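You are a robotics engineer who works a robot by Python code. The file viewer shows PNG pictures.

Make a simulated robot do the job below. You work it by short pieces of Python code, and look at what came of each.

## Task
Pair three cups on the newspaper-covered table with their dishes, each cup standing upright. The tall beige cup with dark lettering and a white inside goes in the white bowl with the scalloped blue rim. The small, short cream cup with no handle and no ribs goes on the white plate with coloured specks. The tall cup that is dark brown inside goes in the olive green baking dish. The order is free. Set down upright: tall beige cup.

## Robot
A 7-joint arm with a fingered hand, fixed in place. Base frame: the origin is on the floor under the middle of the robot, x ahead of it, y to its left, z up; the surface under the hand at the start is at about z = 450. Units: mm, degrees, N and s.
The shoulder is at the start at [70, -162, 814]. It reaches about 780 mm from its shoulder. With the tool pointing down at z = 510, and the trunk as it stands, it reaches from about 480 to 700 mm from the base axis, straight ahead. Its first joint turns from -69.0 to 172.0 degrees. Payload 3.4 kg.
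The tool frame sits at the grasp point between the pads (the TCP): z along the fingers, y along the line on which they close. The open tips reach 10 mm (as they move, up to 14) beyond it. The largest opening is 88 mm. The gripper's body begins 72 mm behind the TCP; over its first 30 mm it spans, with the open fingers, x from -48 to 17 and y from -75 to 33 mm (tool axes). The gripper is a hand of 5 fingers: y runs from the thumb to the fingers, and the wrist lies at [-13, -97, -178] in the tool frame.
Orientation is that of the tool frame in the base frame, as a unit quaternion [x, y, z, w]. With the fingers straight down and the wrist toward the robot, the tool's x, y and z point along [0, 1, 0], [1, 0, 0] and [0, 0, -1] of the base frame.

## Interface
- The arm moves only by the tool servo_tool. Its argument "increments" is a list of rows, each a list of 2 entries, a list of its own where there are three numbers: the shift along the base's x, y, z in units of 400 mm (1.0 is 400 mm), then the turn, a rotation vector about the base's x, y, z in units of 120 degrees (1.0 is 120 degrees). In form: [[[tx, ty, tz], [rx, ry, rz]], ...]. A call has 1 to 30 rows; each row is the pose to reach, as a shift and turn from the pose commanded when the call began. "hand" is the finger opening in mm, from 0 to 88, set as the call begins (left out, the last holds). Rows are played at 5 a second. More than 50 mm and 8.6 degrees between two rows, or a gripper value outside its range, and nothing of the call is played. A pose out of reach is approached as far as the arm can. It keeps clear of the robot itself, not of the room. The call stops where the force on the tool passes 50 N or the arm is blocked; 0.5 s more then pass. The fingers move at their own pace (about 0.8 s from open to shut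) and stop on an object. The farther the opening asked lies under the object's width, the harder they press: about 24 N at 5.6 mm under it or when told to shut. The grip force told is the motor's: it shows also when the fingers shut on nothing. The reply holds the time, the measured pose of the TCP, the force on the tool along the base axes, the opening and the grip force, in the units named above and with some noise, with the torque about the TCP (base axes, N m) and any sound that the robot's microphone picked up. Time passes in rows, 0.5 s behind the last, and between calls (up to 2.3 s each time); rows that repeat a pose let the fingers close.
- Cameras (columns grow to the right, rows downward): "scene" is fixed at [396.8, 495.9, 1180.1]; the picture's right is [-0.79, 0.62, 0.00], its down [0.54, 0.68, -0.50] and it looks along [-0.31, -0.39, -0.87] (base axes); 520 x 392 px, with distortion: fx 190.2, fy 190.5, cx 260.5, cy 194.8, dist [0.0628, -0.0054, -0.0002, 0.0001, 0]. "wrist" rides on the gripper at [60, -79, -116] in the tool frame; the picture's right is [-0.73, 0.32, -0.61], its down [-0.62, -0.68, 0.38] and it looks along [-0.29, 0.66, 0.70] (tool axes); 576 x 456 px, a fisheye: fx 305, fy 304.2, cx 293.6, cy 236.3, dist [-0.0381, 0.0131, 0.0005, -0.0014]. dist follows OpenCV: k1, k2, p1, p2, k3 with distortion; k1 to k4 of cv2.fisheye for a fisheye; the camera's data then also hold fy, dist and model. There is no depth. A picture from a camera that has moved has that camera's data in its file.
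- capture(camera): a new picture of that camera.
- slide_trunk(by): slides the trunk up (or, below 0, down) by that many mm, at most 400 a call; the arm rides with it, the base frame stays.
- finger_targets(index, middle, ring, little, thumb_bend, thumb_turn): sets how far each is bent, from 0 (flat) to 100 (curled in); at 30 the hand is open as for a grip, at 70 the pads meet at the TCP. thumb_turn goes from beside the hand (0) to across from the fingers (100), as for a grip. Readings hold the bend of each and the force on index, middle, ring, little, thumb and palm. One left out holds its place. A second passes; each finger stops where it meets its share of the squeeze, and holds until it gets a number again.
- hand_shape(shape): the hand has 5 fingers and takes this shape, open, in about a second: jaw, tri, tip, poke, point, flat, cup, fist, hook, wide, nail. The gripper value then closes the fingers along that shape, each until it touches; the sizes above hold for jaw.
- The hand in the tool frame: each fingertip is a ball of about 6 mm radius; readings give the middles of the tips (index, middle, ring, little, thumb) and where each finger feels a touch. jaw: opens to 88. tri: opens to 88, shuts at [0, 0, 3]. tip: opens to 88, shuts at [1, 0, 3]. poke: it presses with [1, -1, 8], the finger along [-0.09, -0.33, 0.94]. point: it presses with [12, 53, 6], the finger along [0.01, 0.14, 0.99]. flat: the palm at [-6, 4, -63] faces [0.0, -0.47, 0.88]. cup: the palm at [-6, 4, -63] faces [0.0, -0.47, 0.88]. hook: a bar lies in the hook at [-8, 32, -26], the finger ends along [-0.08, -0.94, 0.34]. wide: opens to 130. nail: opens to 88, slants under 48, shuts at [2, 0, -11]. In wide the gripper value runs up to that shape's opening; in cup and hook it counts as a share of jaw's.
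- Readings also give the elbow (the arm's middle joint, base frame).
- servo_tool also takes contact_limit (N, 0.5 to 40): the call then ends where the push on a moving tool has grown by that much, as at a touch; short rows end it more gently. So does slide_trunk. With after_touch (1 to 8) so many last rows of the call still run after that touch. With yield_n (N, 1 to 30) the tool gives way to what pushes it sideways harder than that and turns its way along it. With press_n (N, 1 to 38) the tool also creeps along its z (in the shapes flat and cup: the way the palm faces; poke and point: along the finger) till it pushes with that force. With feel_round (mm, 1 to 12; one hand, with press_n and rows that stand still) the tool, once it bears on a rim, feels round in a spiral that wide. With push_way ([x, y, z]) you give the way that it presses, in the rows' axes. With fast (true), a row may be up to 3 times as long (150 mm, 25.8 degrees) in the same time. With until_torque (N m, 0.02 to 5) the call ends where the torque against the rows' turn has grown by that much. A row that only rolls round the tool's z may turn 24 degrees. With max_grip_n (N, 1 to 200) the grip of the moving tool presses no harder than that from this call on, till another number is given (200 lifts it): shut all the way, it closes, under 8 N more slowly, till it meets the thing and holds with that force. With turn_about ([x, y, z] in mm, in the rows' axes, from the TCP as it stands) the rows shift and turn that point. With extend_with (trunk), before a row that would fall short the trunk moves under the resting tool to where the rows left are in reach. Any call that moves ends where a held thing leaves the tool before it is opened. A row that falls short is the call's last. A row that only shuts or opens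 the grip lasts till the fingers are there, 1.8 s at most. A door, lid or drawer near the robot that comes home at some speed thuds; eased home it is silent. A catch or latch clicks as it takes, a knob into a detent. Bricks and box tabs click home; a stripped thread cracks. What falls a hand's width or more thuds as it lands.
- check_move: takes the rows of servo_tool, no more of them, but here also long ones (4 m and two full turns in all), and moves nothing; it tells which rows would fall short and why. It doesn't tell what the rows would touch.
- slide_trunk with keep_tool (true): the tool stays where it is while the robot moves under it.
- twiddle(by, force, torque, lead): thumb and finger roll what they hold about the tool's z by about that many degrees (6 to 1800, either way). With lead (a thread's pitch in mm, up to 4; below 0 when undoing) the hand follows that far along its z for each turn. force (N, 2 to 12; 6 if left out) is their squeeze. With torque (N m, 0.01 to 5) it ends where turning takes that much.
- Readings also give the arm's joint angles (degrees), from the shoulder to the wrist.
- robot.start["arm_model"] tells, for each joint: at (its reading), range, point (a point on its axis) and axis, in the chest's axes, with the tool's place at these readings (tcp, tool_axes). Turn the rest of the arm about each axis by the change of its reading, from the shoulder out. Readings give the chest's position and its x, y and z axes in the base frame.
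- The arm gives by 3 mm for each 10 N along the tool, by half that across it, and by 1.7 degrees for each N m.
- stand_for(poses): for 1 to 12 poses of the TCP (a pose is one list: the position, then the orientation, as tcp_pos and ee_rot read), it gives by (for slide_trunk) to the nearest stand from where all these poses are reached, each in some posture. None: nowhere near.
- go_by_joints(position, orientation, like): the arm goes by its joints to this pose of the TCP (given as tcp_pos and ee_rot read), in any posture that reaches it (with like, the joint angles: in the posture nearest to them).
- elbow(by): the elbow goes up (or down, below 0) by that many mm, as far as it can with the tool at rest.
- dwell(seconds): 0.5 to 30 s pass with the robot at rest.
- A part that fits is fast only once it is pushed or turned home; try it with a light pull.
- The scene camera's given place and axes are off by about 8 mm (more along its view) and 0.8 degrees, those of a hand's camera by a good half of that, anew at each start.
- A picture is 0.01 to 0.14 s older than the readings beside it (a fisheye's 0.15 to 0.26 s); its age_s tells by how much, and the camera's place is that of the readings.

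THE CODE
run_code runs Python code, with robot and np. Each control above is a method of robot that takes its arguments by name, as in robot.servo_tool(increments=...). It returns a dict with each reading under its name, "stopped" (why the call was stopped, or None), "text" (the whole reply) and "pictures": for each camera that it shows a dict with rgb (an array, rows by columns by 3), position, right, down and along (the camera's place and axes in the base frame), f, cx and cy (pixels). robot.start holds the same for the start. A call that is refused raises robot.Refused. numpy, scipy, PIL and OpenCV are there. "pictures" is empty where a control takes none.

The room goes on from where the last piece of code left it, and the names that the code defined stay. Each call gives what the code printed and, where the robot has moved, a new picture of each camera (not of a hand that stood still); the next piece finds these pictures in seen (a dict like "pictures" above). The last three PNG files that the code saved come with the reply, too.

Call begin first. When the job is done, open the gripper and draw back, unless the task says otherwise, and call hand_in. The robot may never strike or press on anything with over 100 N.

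Request:
begin()

```text
The code runs in /workdir/runs/start0.
time: 0.0
tcp_pos: [297.0, 153.6, 781.2]
ee_rot: [0.707, 0.707, 0.0, 0.0]
wrist_force: [-0.1, -0.3, 0.1]
ft_torque: [-0.02, 0.01, -0.01]
gripper_width: 87.7
grip_force: 0.1
shape: jaw
bend: [30.0, 30.0, 30.0, 30.0, 30.0, 97.0]
finger forces: [0.1, 0.0, 0.0, 0.0, 0.0, 0.0]
fingertips: [[4.8, 48.9, 2.3], [-8.7, 49.9, 3.3], [-22.6, 49.7, -0.5], [-36.4, 48.6, -15.8], [-0.2, -50.4, 1.1]]
joint angles: [143.6, -6.4, -93.3, 114.8, 102.8, -78.6, 119.4]
elbow: [252.1, -99.1, 1058.3]
trunk travel left (down, up): [-300.0, 640.0]
chest position: [2.6, 2.1, 815.1]
chest axes: [[1.0, -0.0009, -0.0041], [0.0009, 1.0, -0.002], [0.0041, 0.002, 1.0]]
at 0 s; pictures: scene, wrist
```

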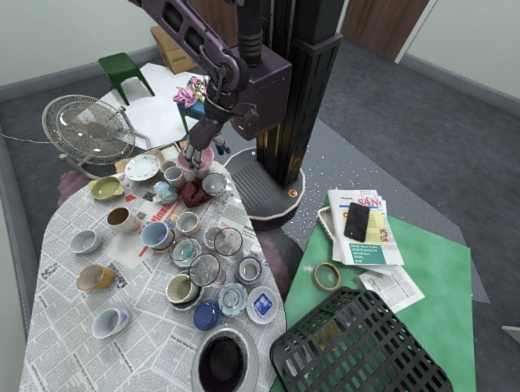

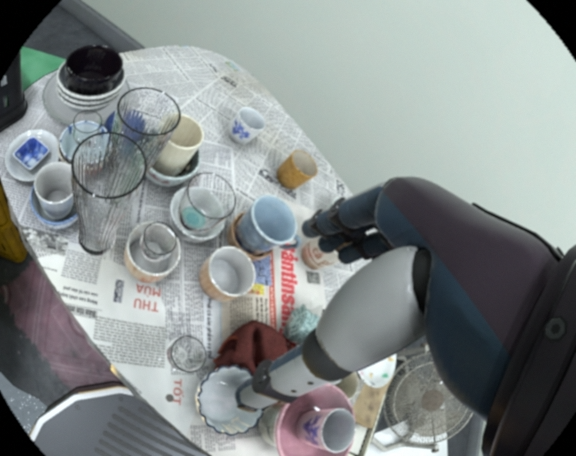

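```python
from PIL import Image
import cv2, numpy as np
print(robot.start.keys())
P=robot.start['pictures']
for k,v in P.items():
    print(k,{a:(b if a!='rgb' else b.shape) for a,b in v.items()})
print(robot.start['arm_model'])
im=Image.fromarray(P['scene']['rgb'])
im.crop((30,120,300,392)).resize((1350,1360),Image.LANCZOS).save('a.png')
im=Image.fromarray(P['wrist']['rgb'])
im.resize((1440,1140),Image.LANCZOS).save('b.png')
```

```text
dict_keys(['stopped', 'text', 'time', 'tcp_pos', 'ee_rot', 'wrist_force', 'ft_torque', 'gripper_width', 'grip_force', 'shape', 'bend', 'finger forces', 'fingertips', 'joint angles', 'elbow', 'trunk travel left (down, up)', 'chest position', 'chest axes', 'pictures', 'arm_model'])
scene {'position': array([ 396.8,  495.9, 1180.1]), 'right': array([-0.7874,  0.6165,  0.    ]), 'down': array([ 0.5355,  0.6839, -0.4956]), 'along': array([-0.3055, -0.3902, -0.8686]), 'f': 190.2, 'cx': 260.5, 'cy': 194.8, 'fy': 190.5, 'dist': array([ 0.0628, -0.0054, -0.0002,  0.0001,  0.    ]), 'model': 'radial', 'age_s': 0.054, 'rgb': (392, 520, 3)}
wrist {'position': array([218.3, 211.8, 899. ]), 'right': array([ 0.3236, -0.7262,  0.6065]), 'down': array([-0.6813, -0.6237, -0.3831]), 'along': array([ 0.6566, -0.2892, -0.6966]), 'f': 305.0, 'cx': 293.6, 'cy': 236.3, 'fy': 304.2, 'dist': array([-0.0381,  0.0131,  0.0005, -0.0014]), 'model': 'fisheye', 'age_s': 0.231, 'rgb': (456, 576, 3)}
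{'at': [143.58, -6.39, -93.28, 114.77, 102.79, -78.59, 119.45], 'range': [[-66.0, 170.0], [-23.0, 147.0], [-147.0, 147.0], [2.0, 144.0], [-164.0, 164.0], [-81.0, 81.0], [-172.0, 172.0]], 'point': [[66.7, -96.8, -1.3], [66.7, -163.3, -1.4], [121.1, -153.1, 72.9], [247.4, -101.1, 243.0], [240.3, -15.0, 225.0], [193.6, 136.8, 145.8], [227.0, 137.1, 102.1]], 'axis': [[0.0, -1.0, -0.002], [0.8071, 0.0012, -0.5904], [0.5867, 0.1097, 0.8023], [-0.8095, 0.0556, 0.5844], [-0.2635, 0.8552, -0.4464], [0.6908, 0.4902, 0.5314], [0.6079, 0.0042, -0.794]], 'slides': [False, False, False, False, False, False, False], 'tcp': [291.8, 150.3, -31.3], 'tool_axes': [[-0.0012, 1.0, 0.0043], [1.0, 0.0012, 0.0076], [0.0076, 0.0043, -1.0]]}
at 0 s; pictures: a.png, b.png
```

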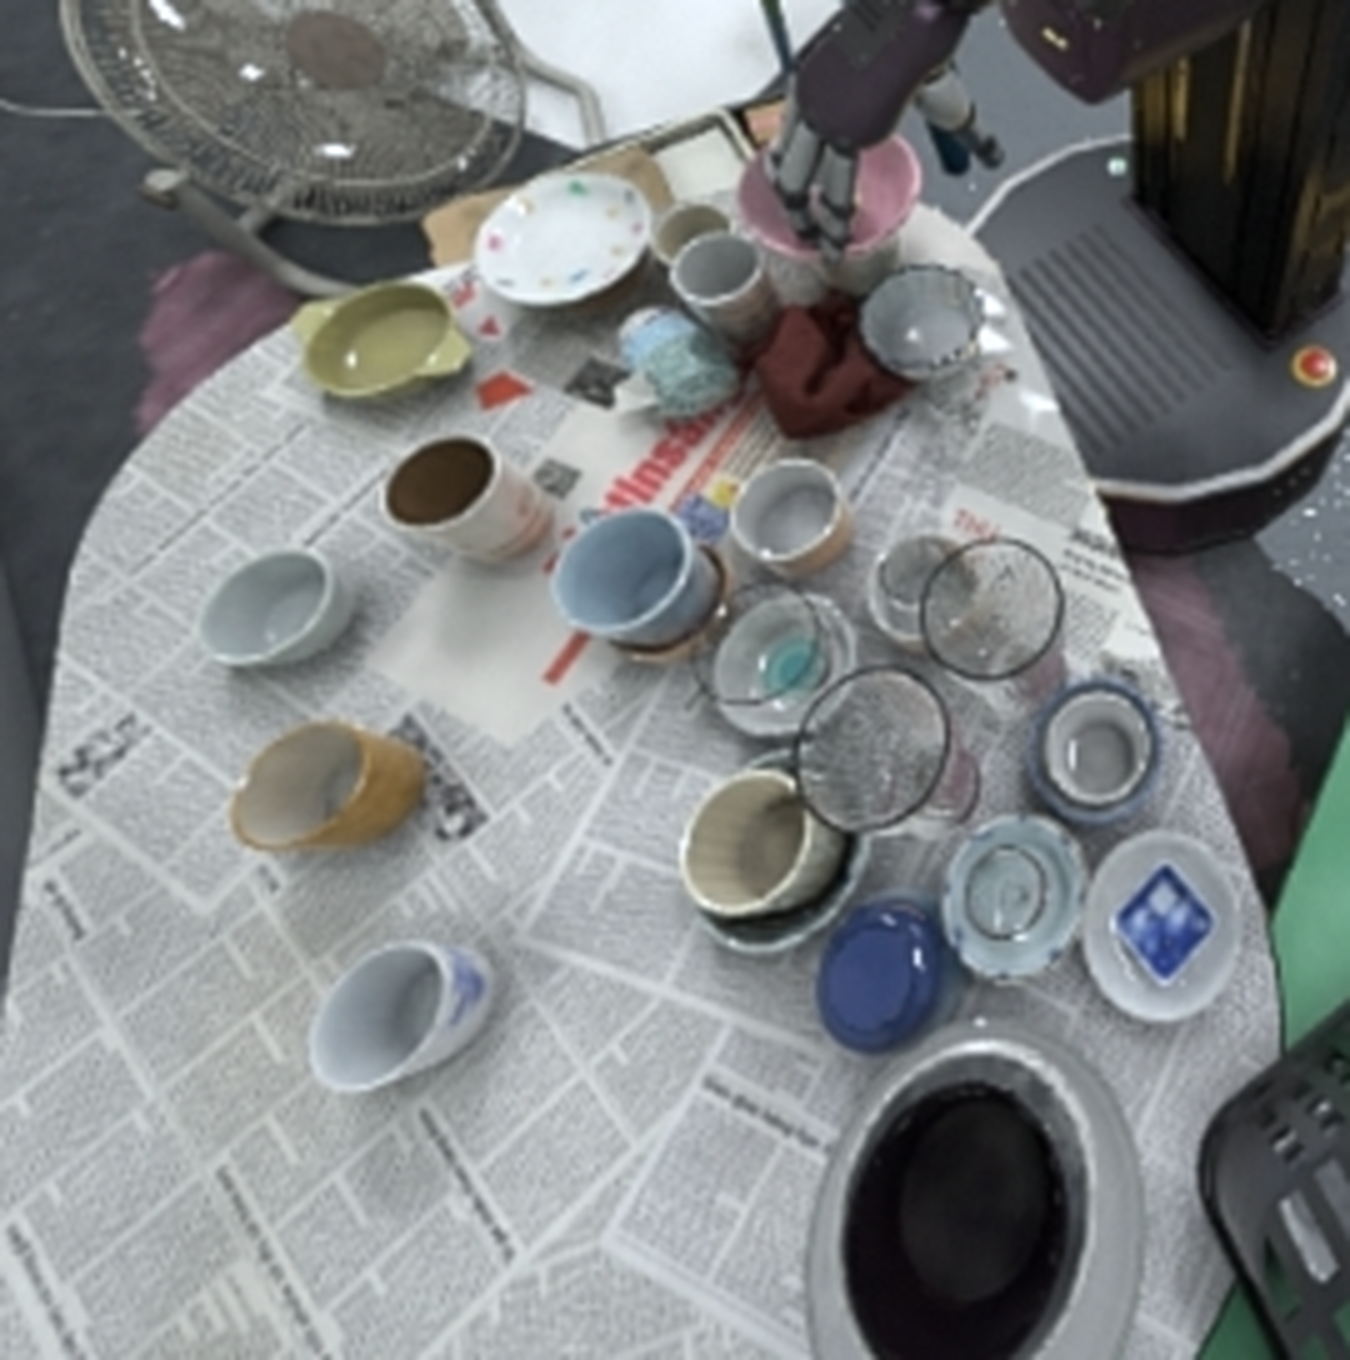

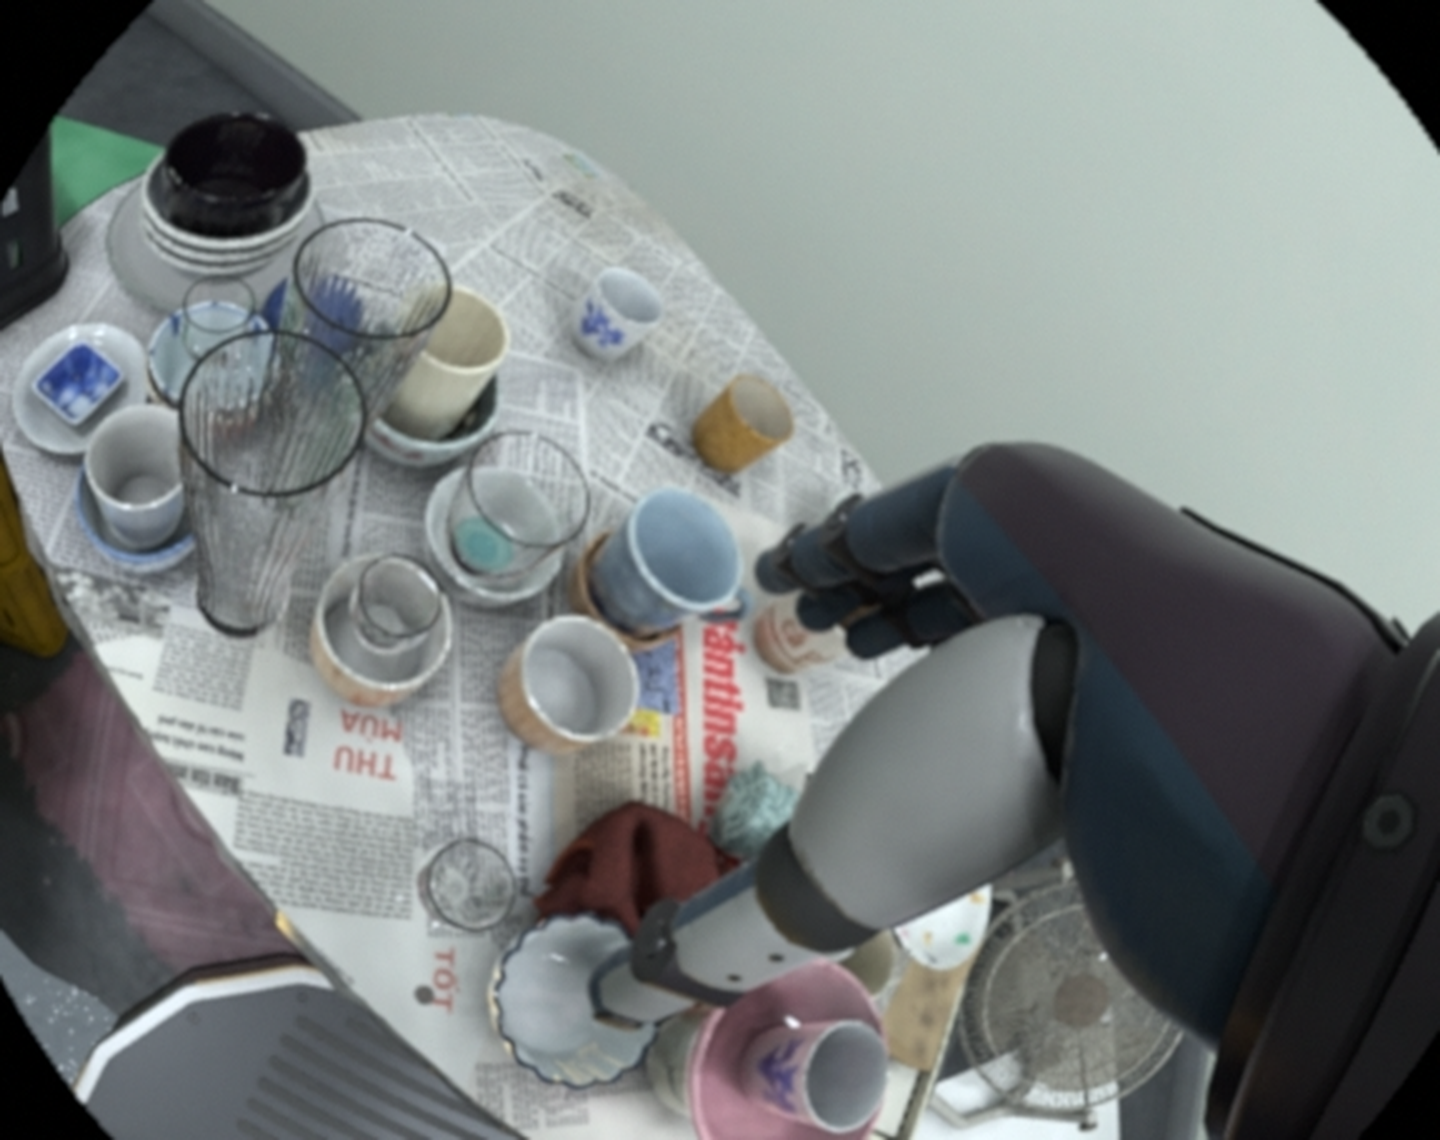

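```python
from scipy.spatial.transform import Rotation as Rot
def ray(cam,u,v):
    K=np.array([[cam['f'],0,cam['cx']],[0,cam['fy'],cam['cy']],[0,0,1.]])
    p=np.array([[[u,v]]],float)
    if cam['model']=='fisheye':
        x=(u-cam['cx'])/cam['f'];y=(v-cam['cy'])/cam['fy'];rd=np.hypot(x,y);k=cam['dist'];th=rd
        for i in range(20):
            th=rd/(1+k[0]*th**2+k[1]*th**4+k[2]*th**6+k[3]*th**8)
        s=np.sin(th)/max(rd,1e-9); d=np.array([x*s,y*s,np.cos(th)])
    else:
        q=cv2.undistortPointsIter(p,K,np.array(cam['dist']),None,None,(3,100,1e-9))[0,0]; d=np.array([q[0],q[1],1])
    d=d[0]*cam['right']+d[1]*cam['down']+d[2]*cam['along']
    return d/np.linalg.norm(d)
def onz(cam,u,v,z=450):
    d=ray(cam,u,v);p=cam['position'];return p+d*(z-p[2])/d[2]
def proj(cam,X):
    X=np.atleast_2d(np.array(X,float))-cam['position']
    x=X@cam['right'];y=X@cam['down'];z=X@cam['along'];k=cam['dist']
    if cam['model']=='fisheye':
        r=np.hypot(x,y);th=np.arctan2(r,z);rd=th*(1+k[0]*th**2+k[1]*th**4+k[2]*th**6+k[3]*th**8)
        a=x/np.maximum(r,1e-9)*rd;b=y/np.maximum(r,1e-9)*rd
    else:
        x=x/z;y=y/z;r2=x*x+y*y;g=1+k[0]*r2+k[1]*r2**2+k[4]*r2**3
        a=x*g+2*k[2]*x*y+k[3]*(r2+2*x*x);b=y*g+k[2]*(r2+2*y*y)+2*k[3]*x*y
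    return np.stack([a*cam['f']+cam['cx'],b*cam['fy']+cam['cy']],1)
def tri(obs):
    A=np.zeros((3,3));b=np.zeros(3)
    for cam,u,v in obs:
        d=ray(cam,u,v);M=np.eye(3)-np.outer(d,d);A+=M;b+=M@cam['position']
    X=np.linalg.solve(A,b)
    return X,[np.linalg.norm(np.cross(X-c['position'],ray(c,u,v))) for c,u,v in obs]
np.set_printoptions(precision=1,suppress=True)
S0=P['scene'];W0=P['wrist']
def s(u,v):return (S0,30+(u+.5)/5-.5,120+(v+.5)/5-.5)
def w(u,v):return (W0,(u+.5)/2.5-.5,(v+.5)/2.5-.5)
for n,a,b in [('bluecup',(625,575),(686,552)),('orange',(298,787),(762,408)),('bluewhite',(380,1017),(632,295)),('short',(790,510),(580,680)),('scallop',(922,322),(580,1000)),('glass1',(990,607),(273,412)),('glass2',(873,748),(372,278)),('ribbed',(745,843),(455,325)),('pink',(830,195),(790,1060))]:
    print(n,tri([s(*a),w(*b)]))
for n,a,z in [('olive',(380,338),490),('plate',(562,238),490),('brown',(440,480),540),('beige',(717,267),540),('cream',(690,230),510),('celadon',(268,608),500)]:
    print(n,onz(*s(*a),z))
```

```text
bluecup (array([551.2, 108.7, 542.7]), [np.float64(1.6689889806985325), np.float64(1.6689889806985727)])
orange (array([755.2, 107.8, 527. ]), [np.float64(0.22003517262678993), np.float64(0.22003517262678846)])
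bluewhite (array([752.7, 257.4, 525. ]), [np.float64(0.8559782783824964), np.float64(0.8559782783826563)])
short (array([445.8, 117.1, 509.9]), [np.float64(0.8052841044265378), np.float64(0.8052841044263939)])
scallop (array([279.6,  22.1, 493.5]), [np.float64(0.8230839813068596), np.float64(0.8230839813067956)])
glass1 (array([374. , 315.2, 639.7]), [np.float64(0.5942248400139828), np.float64(0.5942248400141092)])
glass2 (array([463.3, 339.7, 640.5]), [np.float64(0.014854735003212933), np.float64(0.014854735003270534)])
ribbed (array([553.8, 316.6, 562.1]), [np.float64(0.7192135572584537), np.float64(0.7192135572584493)])
pink (array([286.8, -73.8, 571.6]), [np.float64(0.832114563918865), np.float64(0.8321145639189866)])
olive [ 634.5 -235.8  490. ]
plate [ 481.5 -249.3  490. ]
brown [622.2 -36.8 540. ]
beige [390.1 -92.7 540. ]
cream [ 390.4 -170.9  510. ]
celadon [755.5 -42.8 500. ]
at 0 s; pictures: none, as the robot has not moved
```

```python
import time
R0=Rot.from_quat([0.7071,0.7071,0,0])
state={'p':np.array(robot.start['tcp_pos'],float),'R':Rot.from_quat(robot.start['ee_rot'])}
def rows_to(p,R,step=40,astep=7,hold=0):
    dp=np.array(p,float)-state['p'];rv=(R*state['R'].inv()).as_rotvec(degrees=True)
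    n=int(max(1,np.ceil(np.linalg.norm(dp)/step),np.ceil(np.linalg.norm(rv)/astep)))
    rows=[[list(dp*i/n/400),list(rv*i/n/120)] for i in range(1,n+1)]
    return rows+[rows[-1]]*hold
def brief(r):
    print('t',r['time'],'pos',r['tcp_pos'],'q',r['ee_rot'],'F',r['wrist_force'],'T',r['ft_torque'],'w',r['gripper_width'],'g',r['grip_force'],'stop',r['stopped'])
    print('   J',r['joint angles'],'elbow',r['elbow'],'ff',r['finger forces'])
last=None
def move(p=None,R=None,step=40,astep=7,hold=0,quiet=False,**kw):
    global last
    p=state['p'].copy() if p is None else np.array(p,float);R=state['R'] if R is None else R
    while True:
        rows=rows_to(p,R,step,astep,hold)
        part=rows[:30]
        r=robot.servo_tool(increments=part,**kw);last=r
        if r['stopped']:
            state['p']=np.array(r['tcp_pos'],float);state['R']=Rot.from_quat(r['ee_rot']);print(r['text']);break
        state['p']=state['p']+np.array(part[-1][0])*400;state['R']=Rot.from_rotvec(np.array(part[-1][1])*120,degrees=True)*state['R']
        if len(rows)<=30:break
    if not quiet: brief(r)
    return r
def chk(p,R):
    r=robot.check_move(increments=rows_to(p,R));print(r['text'])
def yaw(a): return Rot.from_euler('z',a,degrees=True)*R0
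chk([330,-150,780],R0)
chk([330,-150,780],yaw(-40))
chk([400,-90,780],yaw(40))
```

```text
would fall short: row 6, 7, 8 (row 6: joint 4 at its end (1 is at the shoulder); short by 29.0 mm and 0.0 degrees; the last pose is in reach with the trunk moved by -50.0 mm; with extend_with the robot looks for a place from which the rows are in reach)
fingertips at the last pose, as now bent (base frame): [[379.0, -146.0, 778.0], [380.0, -160.0, 777.0], [380.0, -174.0, 780.0], [378.0, -187.0, 796.0], [280.0, -151.0, 779.0]]
every row is in reach
fingertips at the last pose, as now bent (base frame): [[371.0, -179.0, 778.0], [363.0, -190.0, 777.0], [354.0, -201.0, 780.0], [344.0, -209.0, 796.0], [292.0, -119.0, 779.0]]
every row is in reach
fingertips at the last pose, as now bent (base frame): [[435.0, -56.0, 778.0], [444.0, -66.0, 777.0], [453.0, -76.0, 780.0], [460.0, -88.0, 796.0], [362.0, -123.0, 779.0]]
at 0 s; pictures: scene, wrist
```

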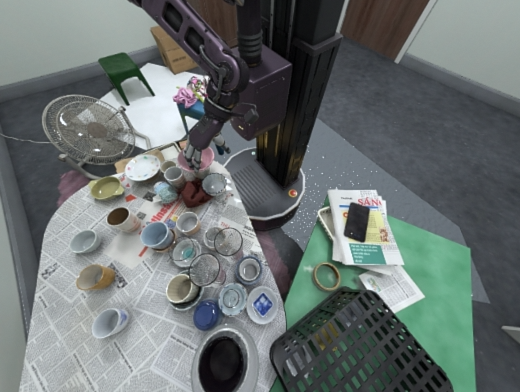

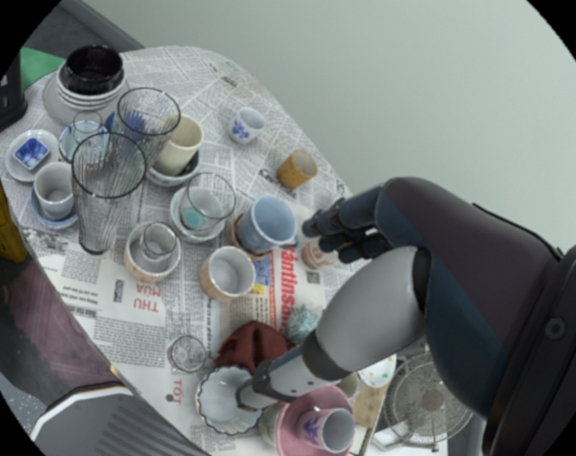

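```python
views={}
def snap(name,cam='wrist',scale=2.5,crop=None,save=True):
    r=robot.capture(camera=cam);c=r['pictures'][cam];views[name]=c
    if save: show(name,scale,crop)
    return c
def show(name,scale=2.5,crop=None,fn=None,pts=None):
    c=views[name];im=Image.fromarray(c['rgb'])
    if crop is None: crop=(0,0,im.width,im.height)
    im=im.crop(crop);im=im.resize((int(im.width*scale),int(im.height*scale)),Image.BICUBIC)
    a=np.array(im)
    if pts is not None:
        for X,col in pts:
            for u,v in proj(c,X):
                cv2.circle(a,(int(round((u+.5-crop[0])*scale-.5)),int(round((v+.5-crop[1])*scale-.5))),1,col,-1)
    Image.fromarray(a).save(fn or name+'.png')
views['S0']=S0;views['W0']=W0
move([380,-100,780],yaw(-40),hold=2)
snap('W1');snap('S1','scene',5,(60,120,260,280))
```

```text
t 2.7 pos [380.1, -101.9, 780.5] q [0.906, 0.423, -0.001, -0.001] F [-0.9, 0.2, -0.4] T [0.03, 0.0, 0.02] w 87.7 g 0.2 stop None
   J [156.1, 24.4, -127.1, 131.5, 105.2, -77.5, 125.2] elbow [205.1, -268.5, 1073.2] ff [0.1, 0.1, 0.0, 0.0, 0.1, 0.0]
at 3 s; pictures: scene, wrist, W1.png, S1.png
```

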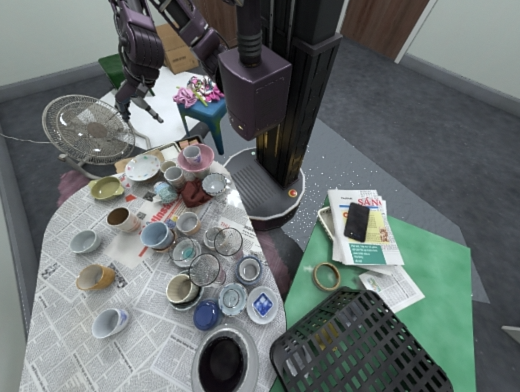

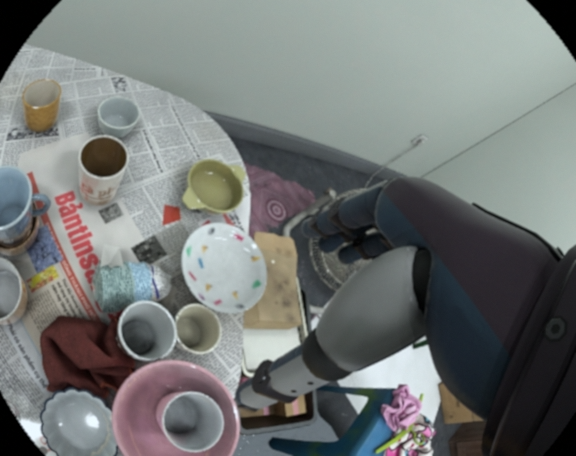

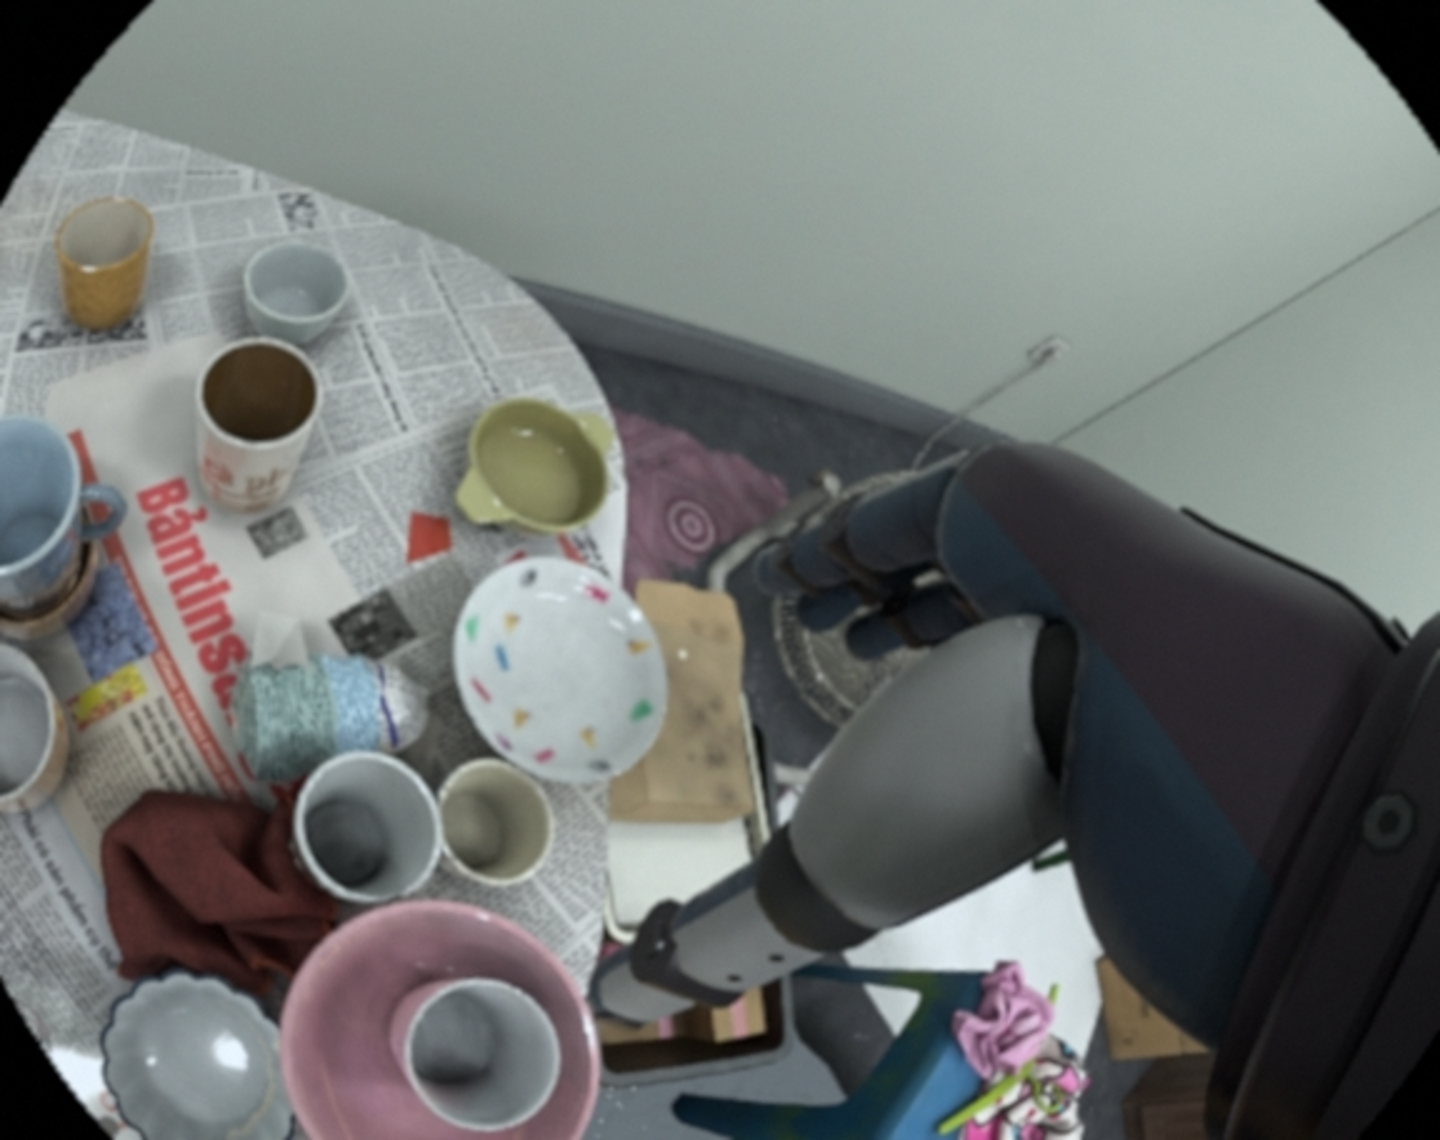

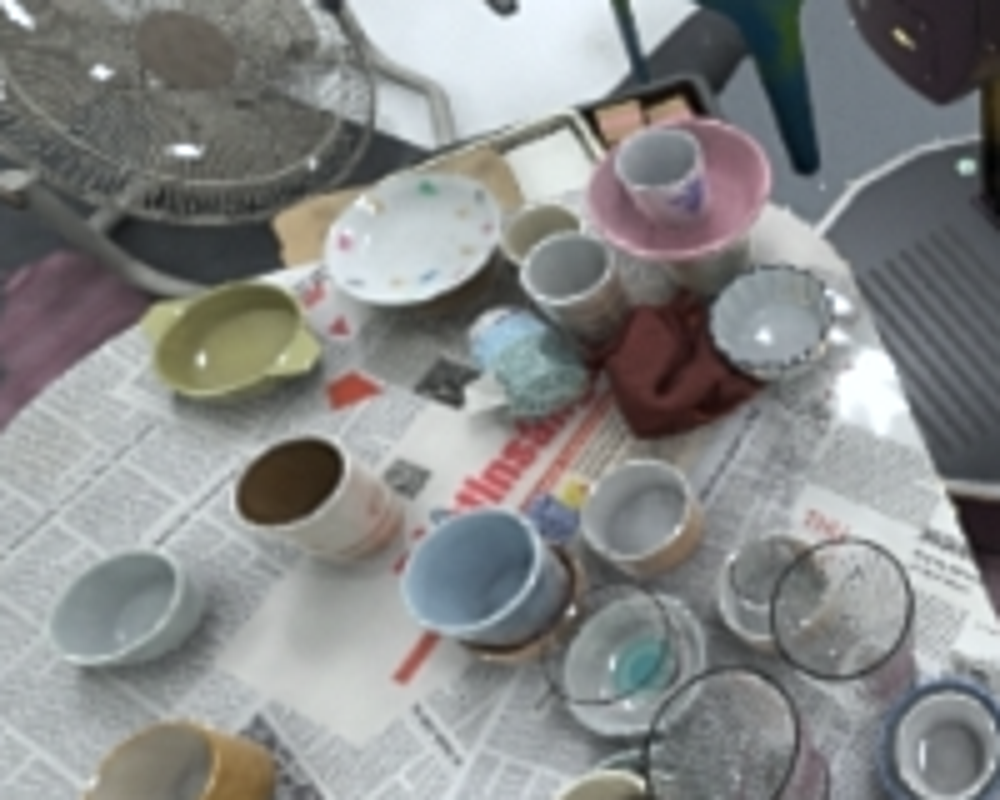

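```python
S1=views['S1'];W1=views['W1']
def s1(u,v):return (S1,60+(u+.5)/5-.5,120+(v+.5)/5-.5)
def ww(n,u,v,sc=2.5,o=(0,0)):return (views[n],o[0]+(u+.5)/sc-.5,o[1]+(v+.5)/sc-.5)
for n,a,b in [('brown',(290,480),(258,391)),('beige',(567,266),(368,826)),('cream',(543,233),(496,822)),('pinkcup',(657,158),(483,1053)),('pink',(678,190),(440,1058)),('olive',(228,338),(537,465)),('plate',(413,239),(560,670)),('celadon',(117,608),(295,287)),('scallop',(772,322),(197,1070)),('red',(355,390),(429,537))]:
    print(n,tri([s1(*a),ww('W1',*b)]))
for p,a in [([480,-150,720],0),([480,-180,720],40),([480,-100,720],-60),([520,-100,720],-90),([450,0,720],-60)]:
    chk(p,yaw(a))
```

```text
brown (array([615. , -22.4, 555.4]), [np.float64(1.8908472512359589), np.float64(1.8908472512361438)])
beige (array([389.5, -73.7, 561.5]), [np.float64(0.4077215011575432), np.float64(0.40772150115752925)])
cream (array([ 389.5, -148.6,  527.8]), [np.float64(0.5208158772965416), np.float64(0.5208158772966139)])
pinkcup (array([288.2, -94. , 598.7]), [np.float64(0.6684701114819721), np.float64(0.6684701114819055)])
pink (array([284.6, -82.7, 569.6]), [np.float64(0.6157176869723472), np.float64(0.6157176869724393)])
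olive (array([ 629.5, -224.2,  497.6]), [np.float64(4.06411341052785), np.float64(4.064113410527895)])
plate (array([ 473.1, -201.9,  530.1]), [np.float64(3.566685901974967), np.float64(3.566685901974794)])
celadon (array([752.7, -40.3, 499.4]), [np.float64(3.6190439982504006), np.float64(3.61904399825042)])
scallop (array([279.7,  28.7, 501.9]), [np.float64(0.937309454290096), np.float64(0.937309454290116)])
red (array([ 581.9, -151.8,  462.4]), [np.float64(0.23121190869479424), np.float64(0.2312119086948355)])
every row is in reach
fingertips at the last pose, as now bent (base frame): [[529.0, -146.0, 718.0], [530.0, -160.0, 717.0], [530.0, -174.0, 720.0], [528.0, -187.0, 736.0], [430.0, -151.0, 719.0]]
every row is in reach
fingertips at the last pose, as now bent (base frame): [[515.0, -146.0, 718.0], [524.0, -156.0, 717.0], [533.0, -166.0, 720.0], [540.0, -178.0, 736.0], [442.0, -213.0, 719.0]]
every row is in reach
fingertips at the last pose, as now bent (base frame): [[509.0, -141.0, 718.0], [498.0, -149.0, 717.0], [485.0, -156.0, 720.0], [473.0, -161.0, 736.0], [455.0, -58.0, 719.0]]
would fall short: row 8 (row 8: joint 3, 6 at its end (1 is at the shoulder); short by 18.0 mm and 6.0 degrees; the last pose is in reach with the trunk moved by 100.0 mm; with extend_with the robot looks for a place from which the rows are in reach)
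fingertips at the last pose, as now bent (base frame): [[525.0, -150.0, 718.0], [511.0, -151.0, 717.0], [497.0, -151.0, 720.0], [484.0, -149.0, 736.0], [520.0, -51.0, 719.0]]
every row is in reach
fingertips at the last pose, as now bent (base frame): [[479.0, -41.0, 718.0], [468.0, -49.0, 717.0], [455.0, -56.0, 720.0], [443.0, -61.0, 736.0], [425.0, 42.0, 719.0]]
at 3 s; pictures: scene, wrist
```

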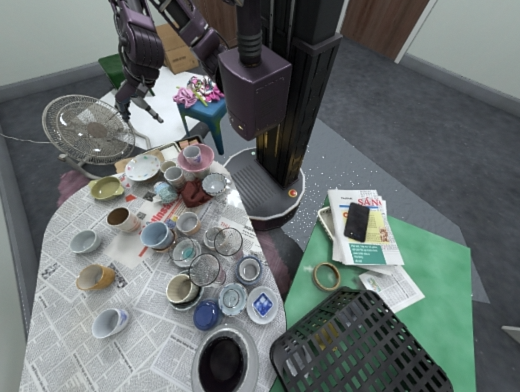

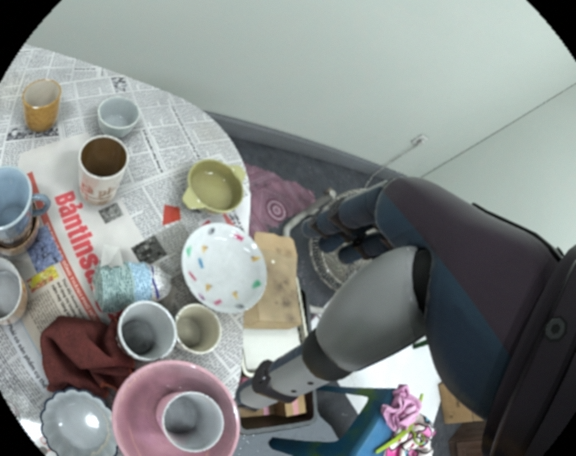

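```python
move([480,-180,700],yaw(-30),hold=3);snap('W2')
move([450,20,710],yaw(-60),hold=3);snap('W3')
move([340,20,710],yaw(-60),hold=3);snap('W4')
```

```text
t 4.2 pos [480.9, -180.9, 700.9] q [0.866, 0.5, -0.001, 0.001] F [-0.5, 0.1, 0.2] T [0.01, 0.02, -0.01] w 87.8 g 0.1 stop None
   J [139.9, 37.9, -139.7, 123.3, 76.6, -67.8, 109.4] elbow [250.2, -336.3, 993.1] ff [0.0, 0.0, 0.0, 0.1, 0.0, 0.0]
t 6.1 pos [450.4, 19.4, 709.1] q [0.966, 0.258, 0.002, 0.002] F [0.1, 0.0, 0.4] T [-0.02, 0.0, -0.03] w 87.8 g 0.1 stop None
   J [136.5, -5.7, -127.8, 99.1, 113.6, -81.1, 141.3] elbow [292.0, -110.1, 1022.6] ff [0.1, 0.0, 0.0, 0.0, 0.0, 0.1]
t 7.4 pos [340.5, 17.9, 710.5] q [0.966, 0.26, 0.001, 0.001] F [0.2, -0.2, -0.1] T [0.01, -0.04, 0.0] w 87.8 g 0.1 stop None
   J [144.0, -5.2, -117.2, 119.9, 119.7, -80.3, 159.3] elbow [261.3, -109.0, 1053.9] ff [0.0, 0.0, 0.0, 0.0, 0.0, 0.0]
at 7 s; pictures: scene, wrist, W2.png, W3.png, W4.png
```

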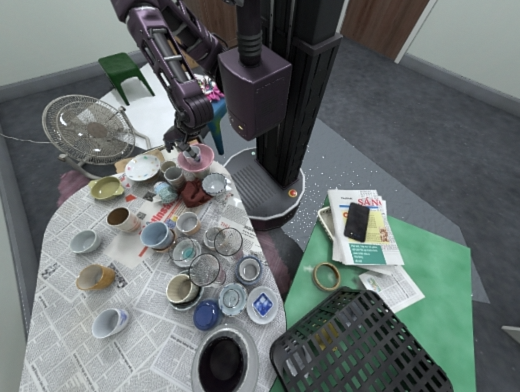

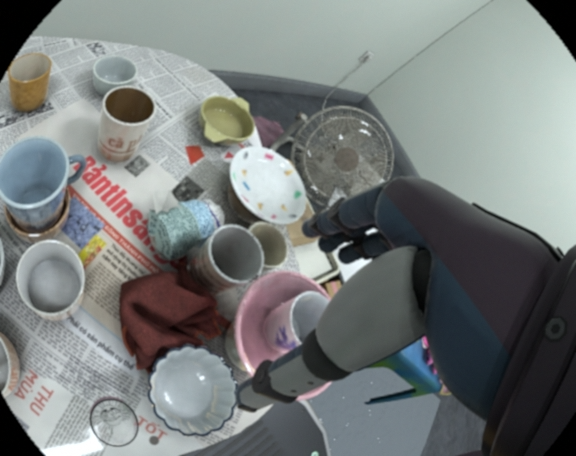

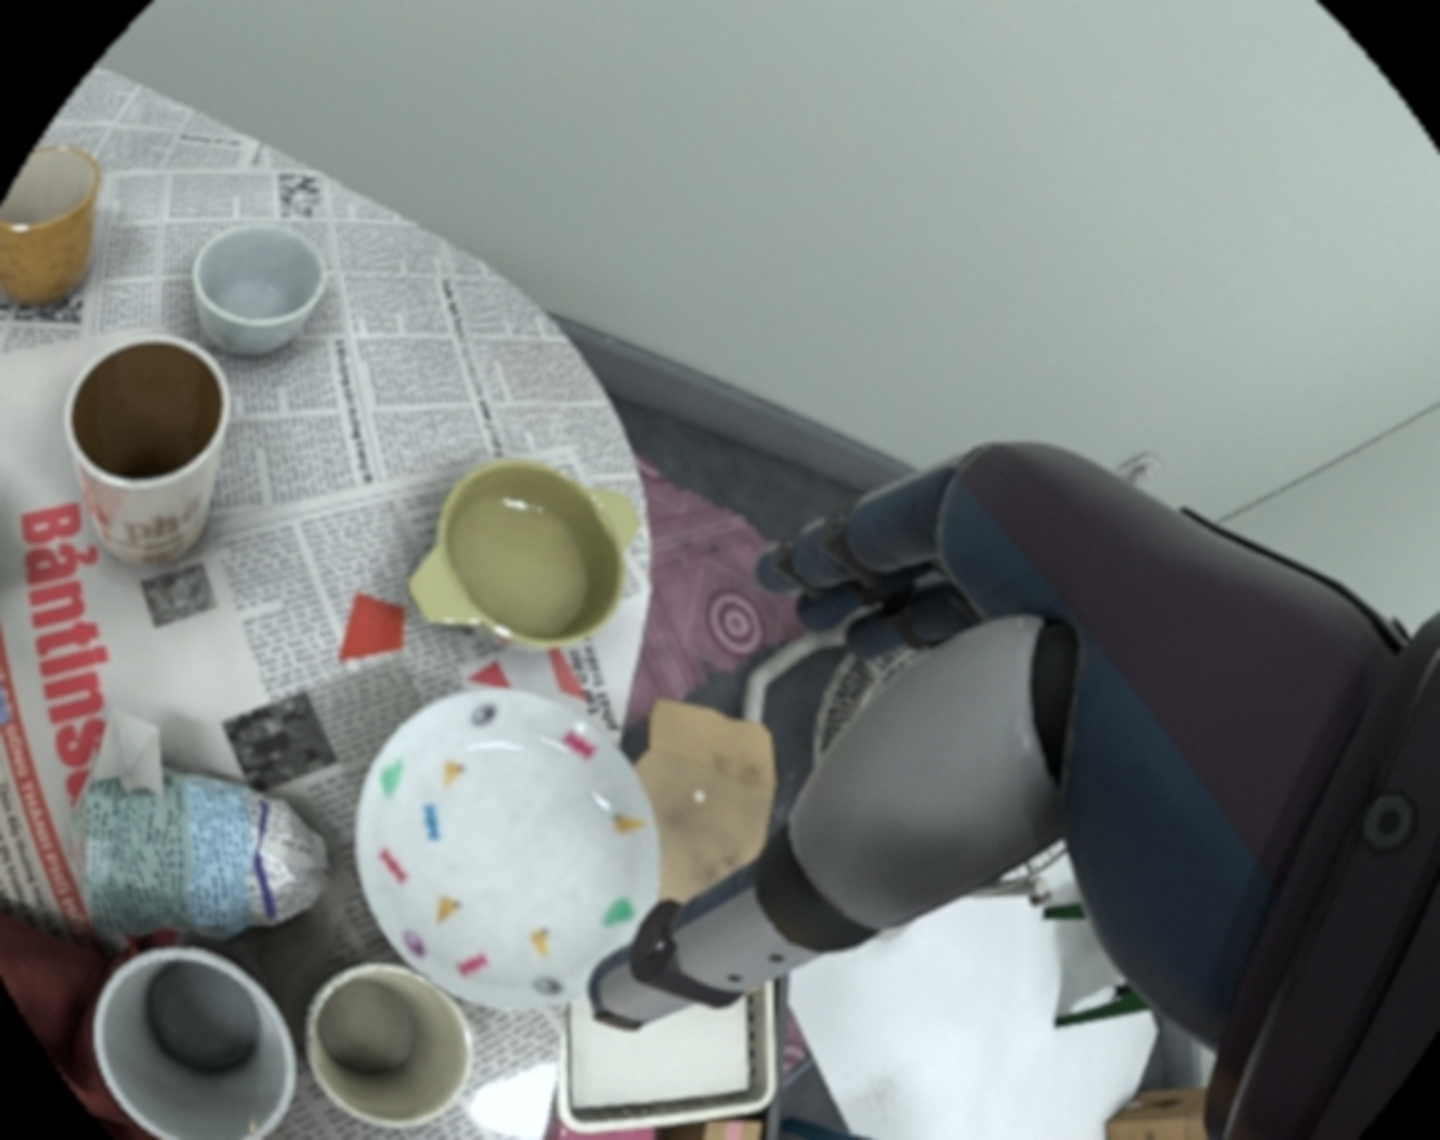

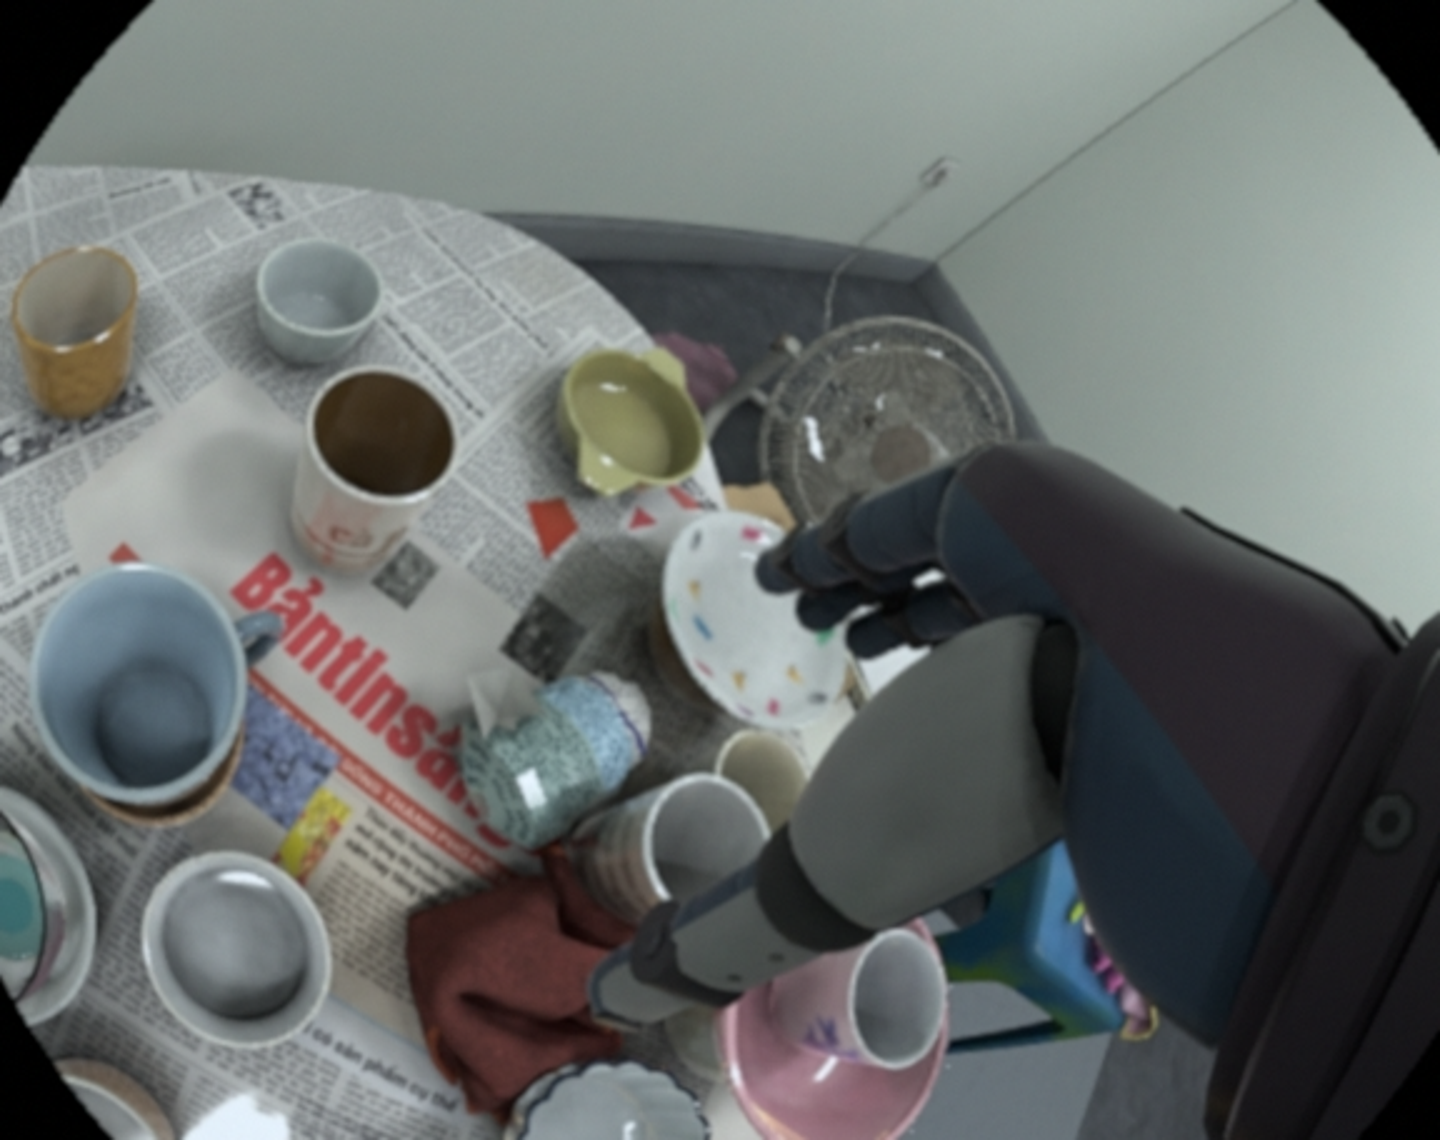

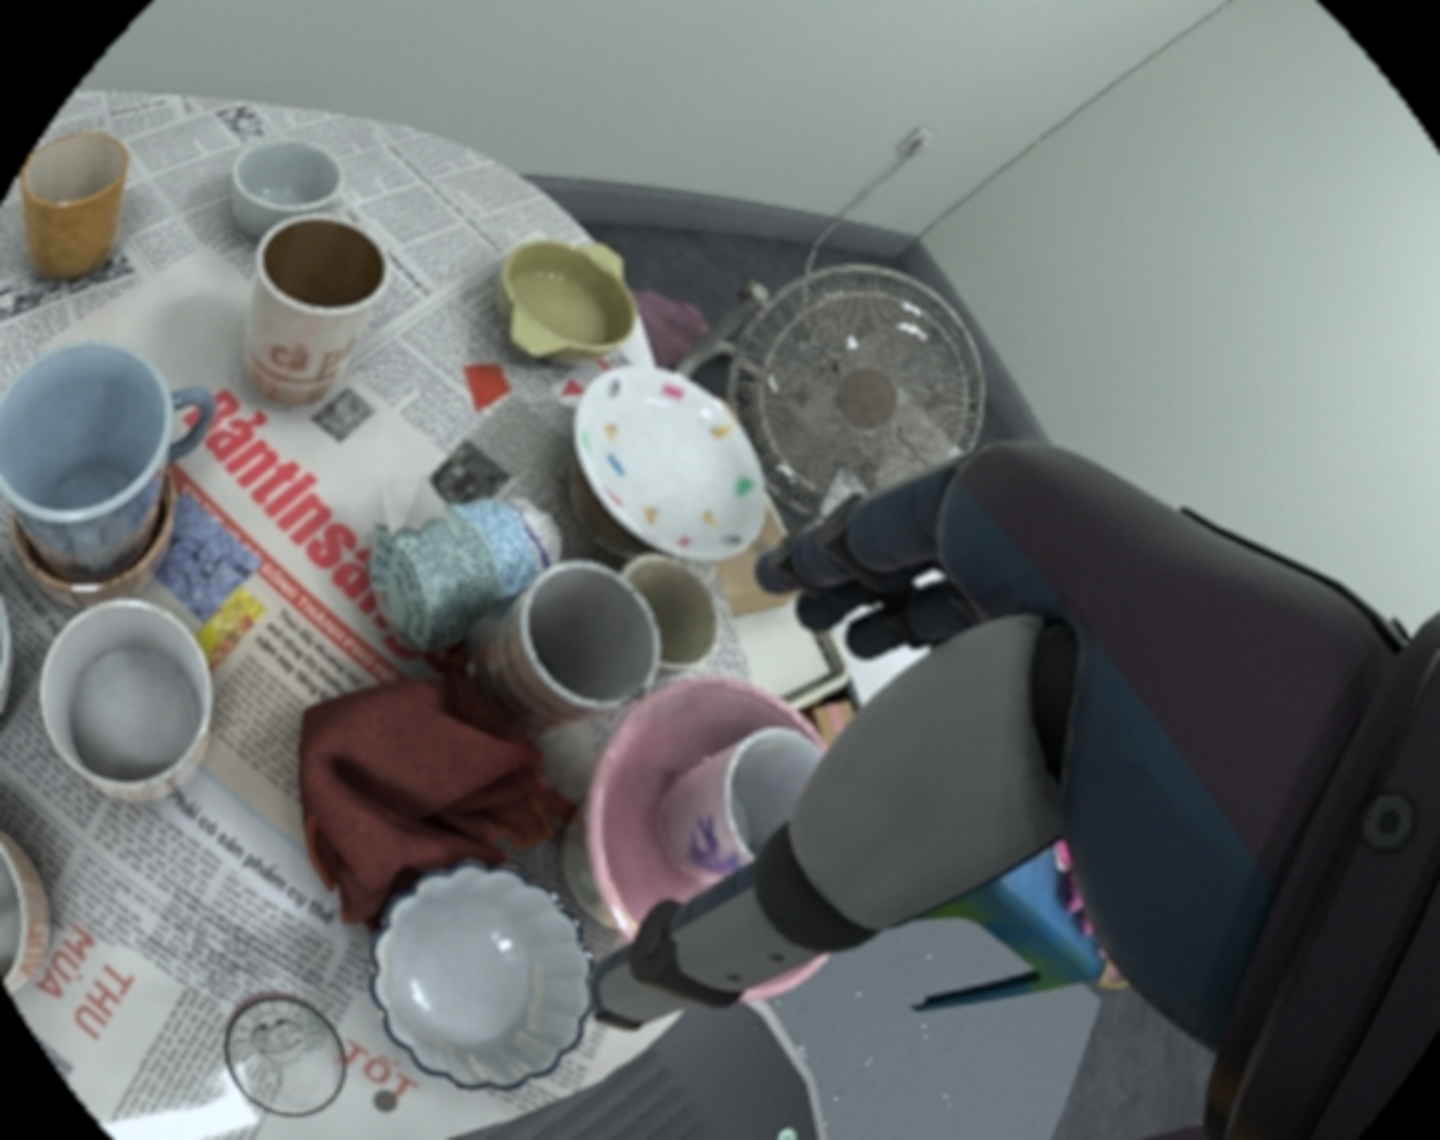

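```python
move([340,170,760],yaw(-60),hold=3);snap('W5')
move([300,-80,760],yaw(0),hold=3);snap('W6')
move([360,-220,720],yaw(20),hold=3);snap('W7')
```

```text
t 8.3 pos [339.6, 86.0, 732.9] q [0.966, 0.259, 0.001, 0.003] F [0.0, 0.7, -0.8] T [-0.06, -0.01, -0.01] w 87.8 g 0.1 stop None
   J [149.9, -16.4, -116.8, 104.6, 130.5, -81.2, 150.2] elbow [225.5, -49.5, 1057.3] ff [0.1, 0.0, 0.0, 0.0, 0.1, 0.1]
t 9.7 pos [321.0, -48.6, 733.0] q [0.855, 0.518, 0.0, -0.002] F [-0.3, 0.2, -0.1] T [-0.01, 0.01, 0.01] w 87.8 g 0.0 stop None
   J [153.0, 15.2, -117.6, 144.4, 101.2, -70.3, 140.4] elbow [221.3, -220.3, 1078.9] ff [0.0, 0.0, 0.1, 0.1, 0.0, 0.0]
t 10.1 pos [322.1, -51.4, 732.0] q [0.855, 0.518, -0.004, -0.001] F [-0.1, -0.3, 0.2] T [0.0, 0.05, -0.05] w 87.8 g 0.0 stop None
   J [152.7, 15.7, -118.2, 144.1, 101.2, -70.6, 139.3] elbow [219.3, -219.4, 1079.6] ff [0.0, 0.1, 0.0, 0.0, 0.0, 0.0]
at 10 s; pictures: scene, wrist, W5.png, W6.png, W7.png
```

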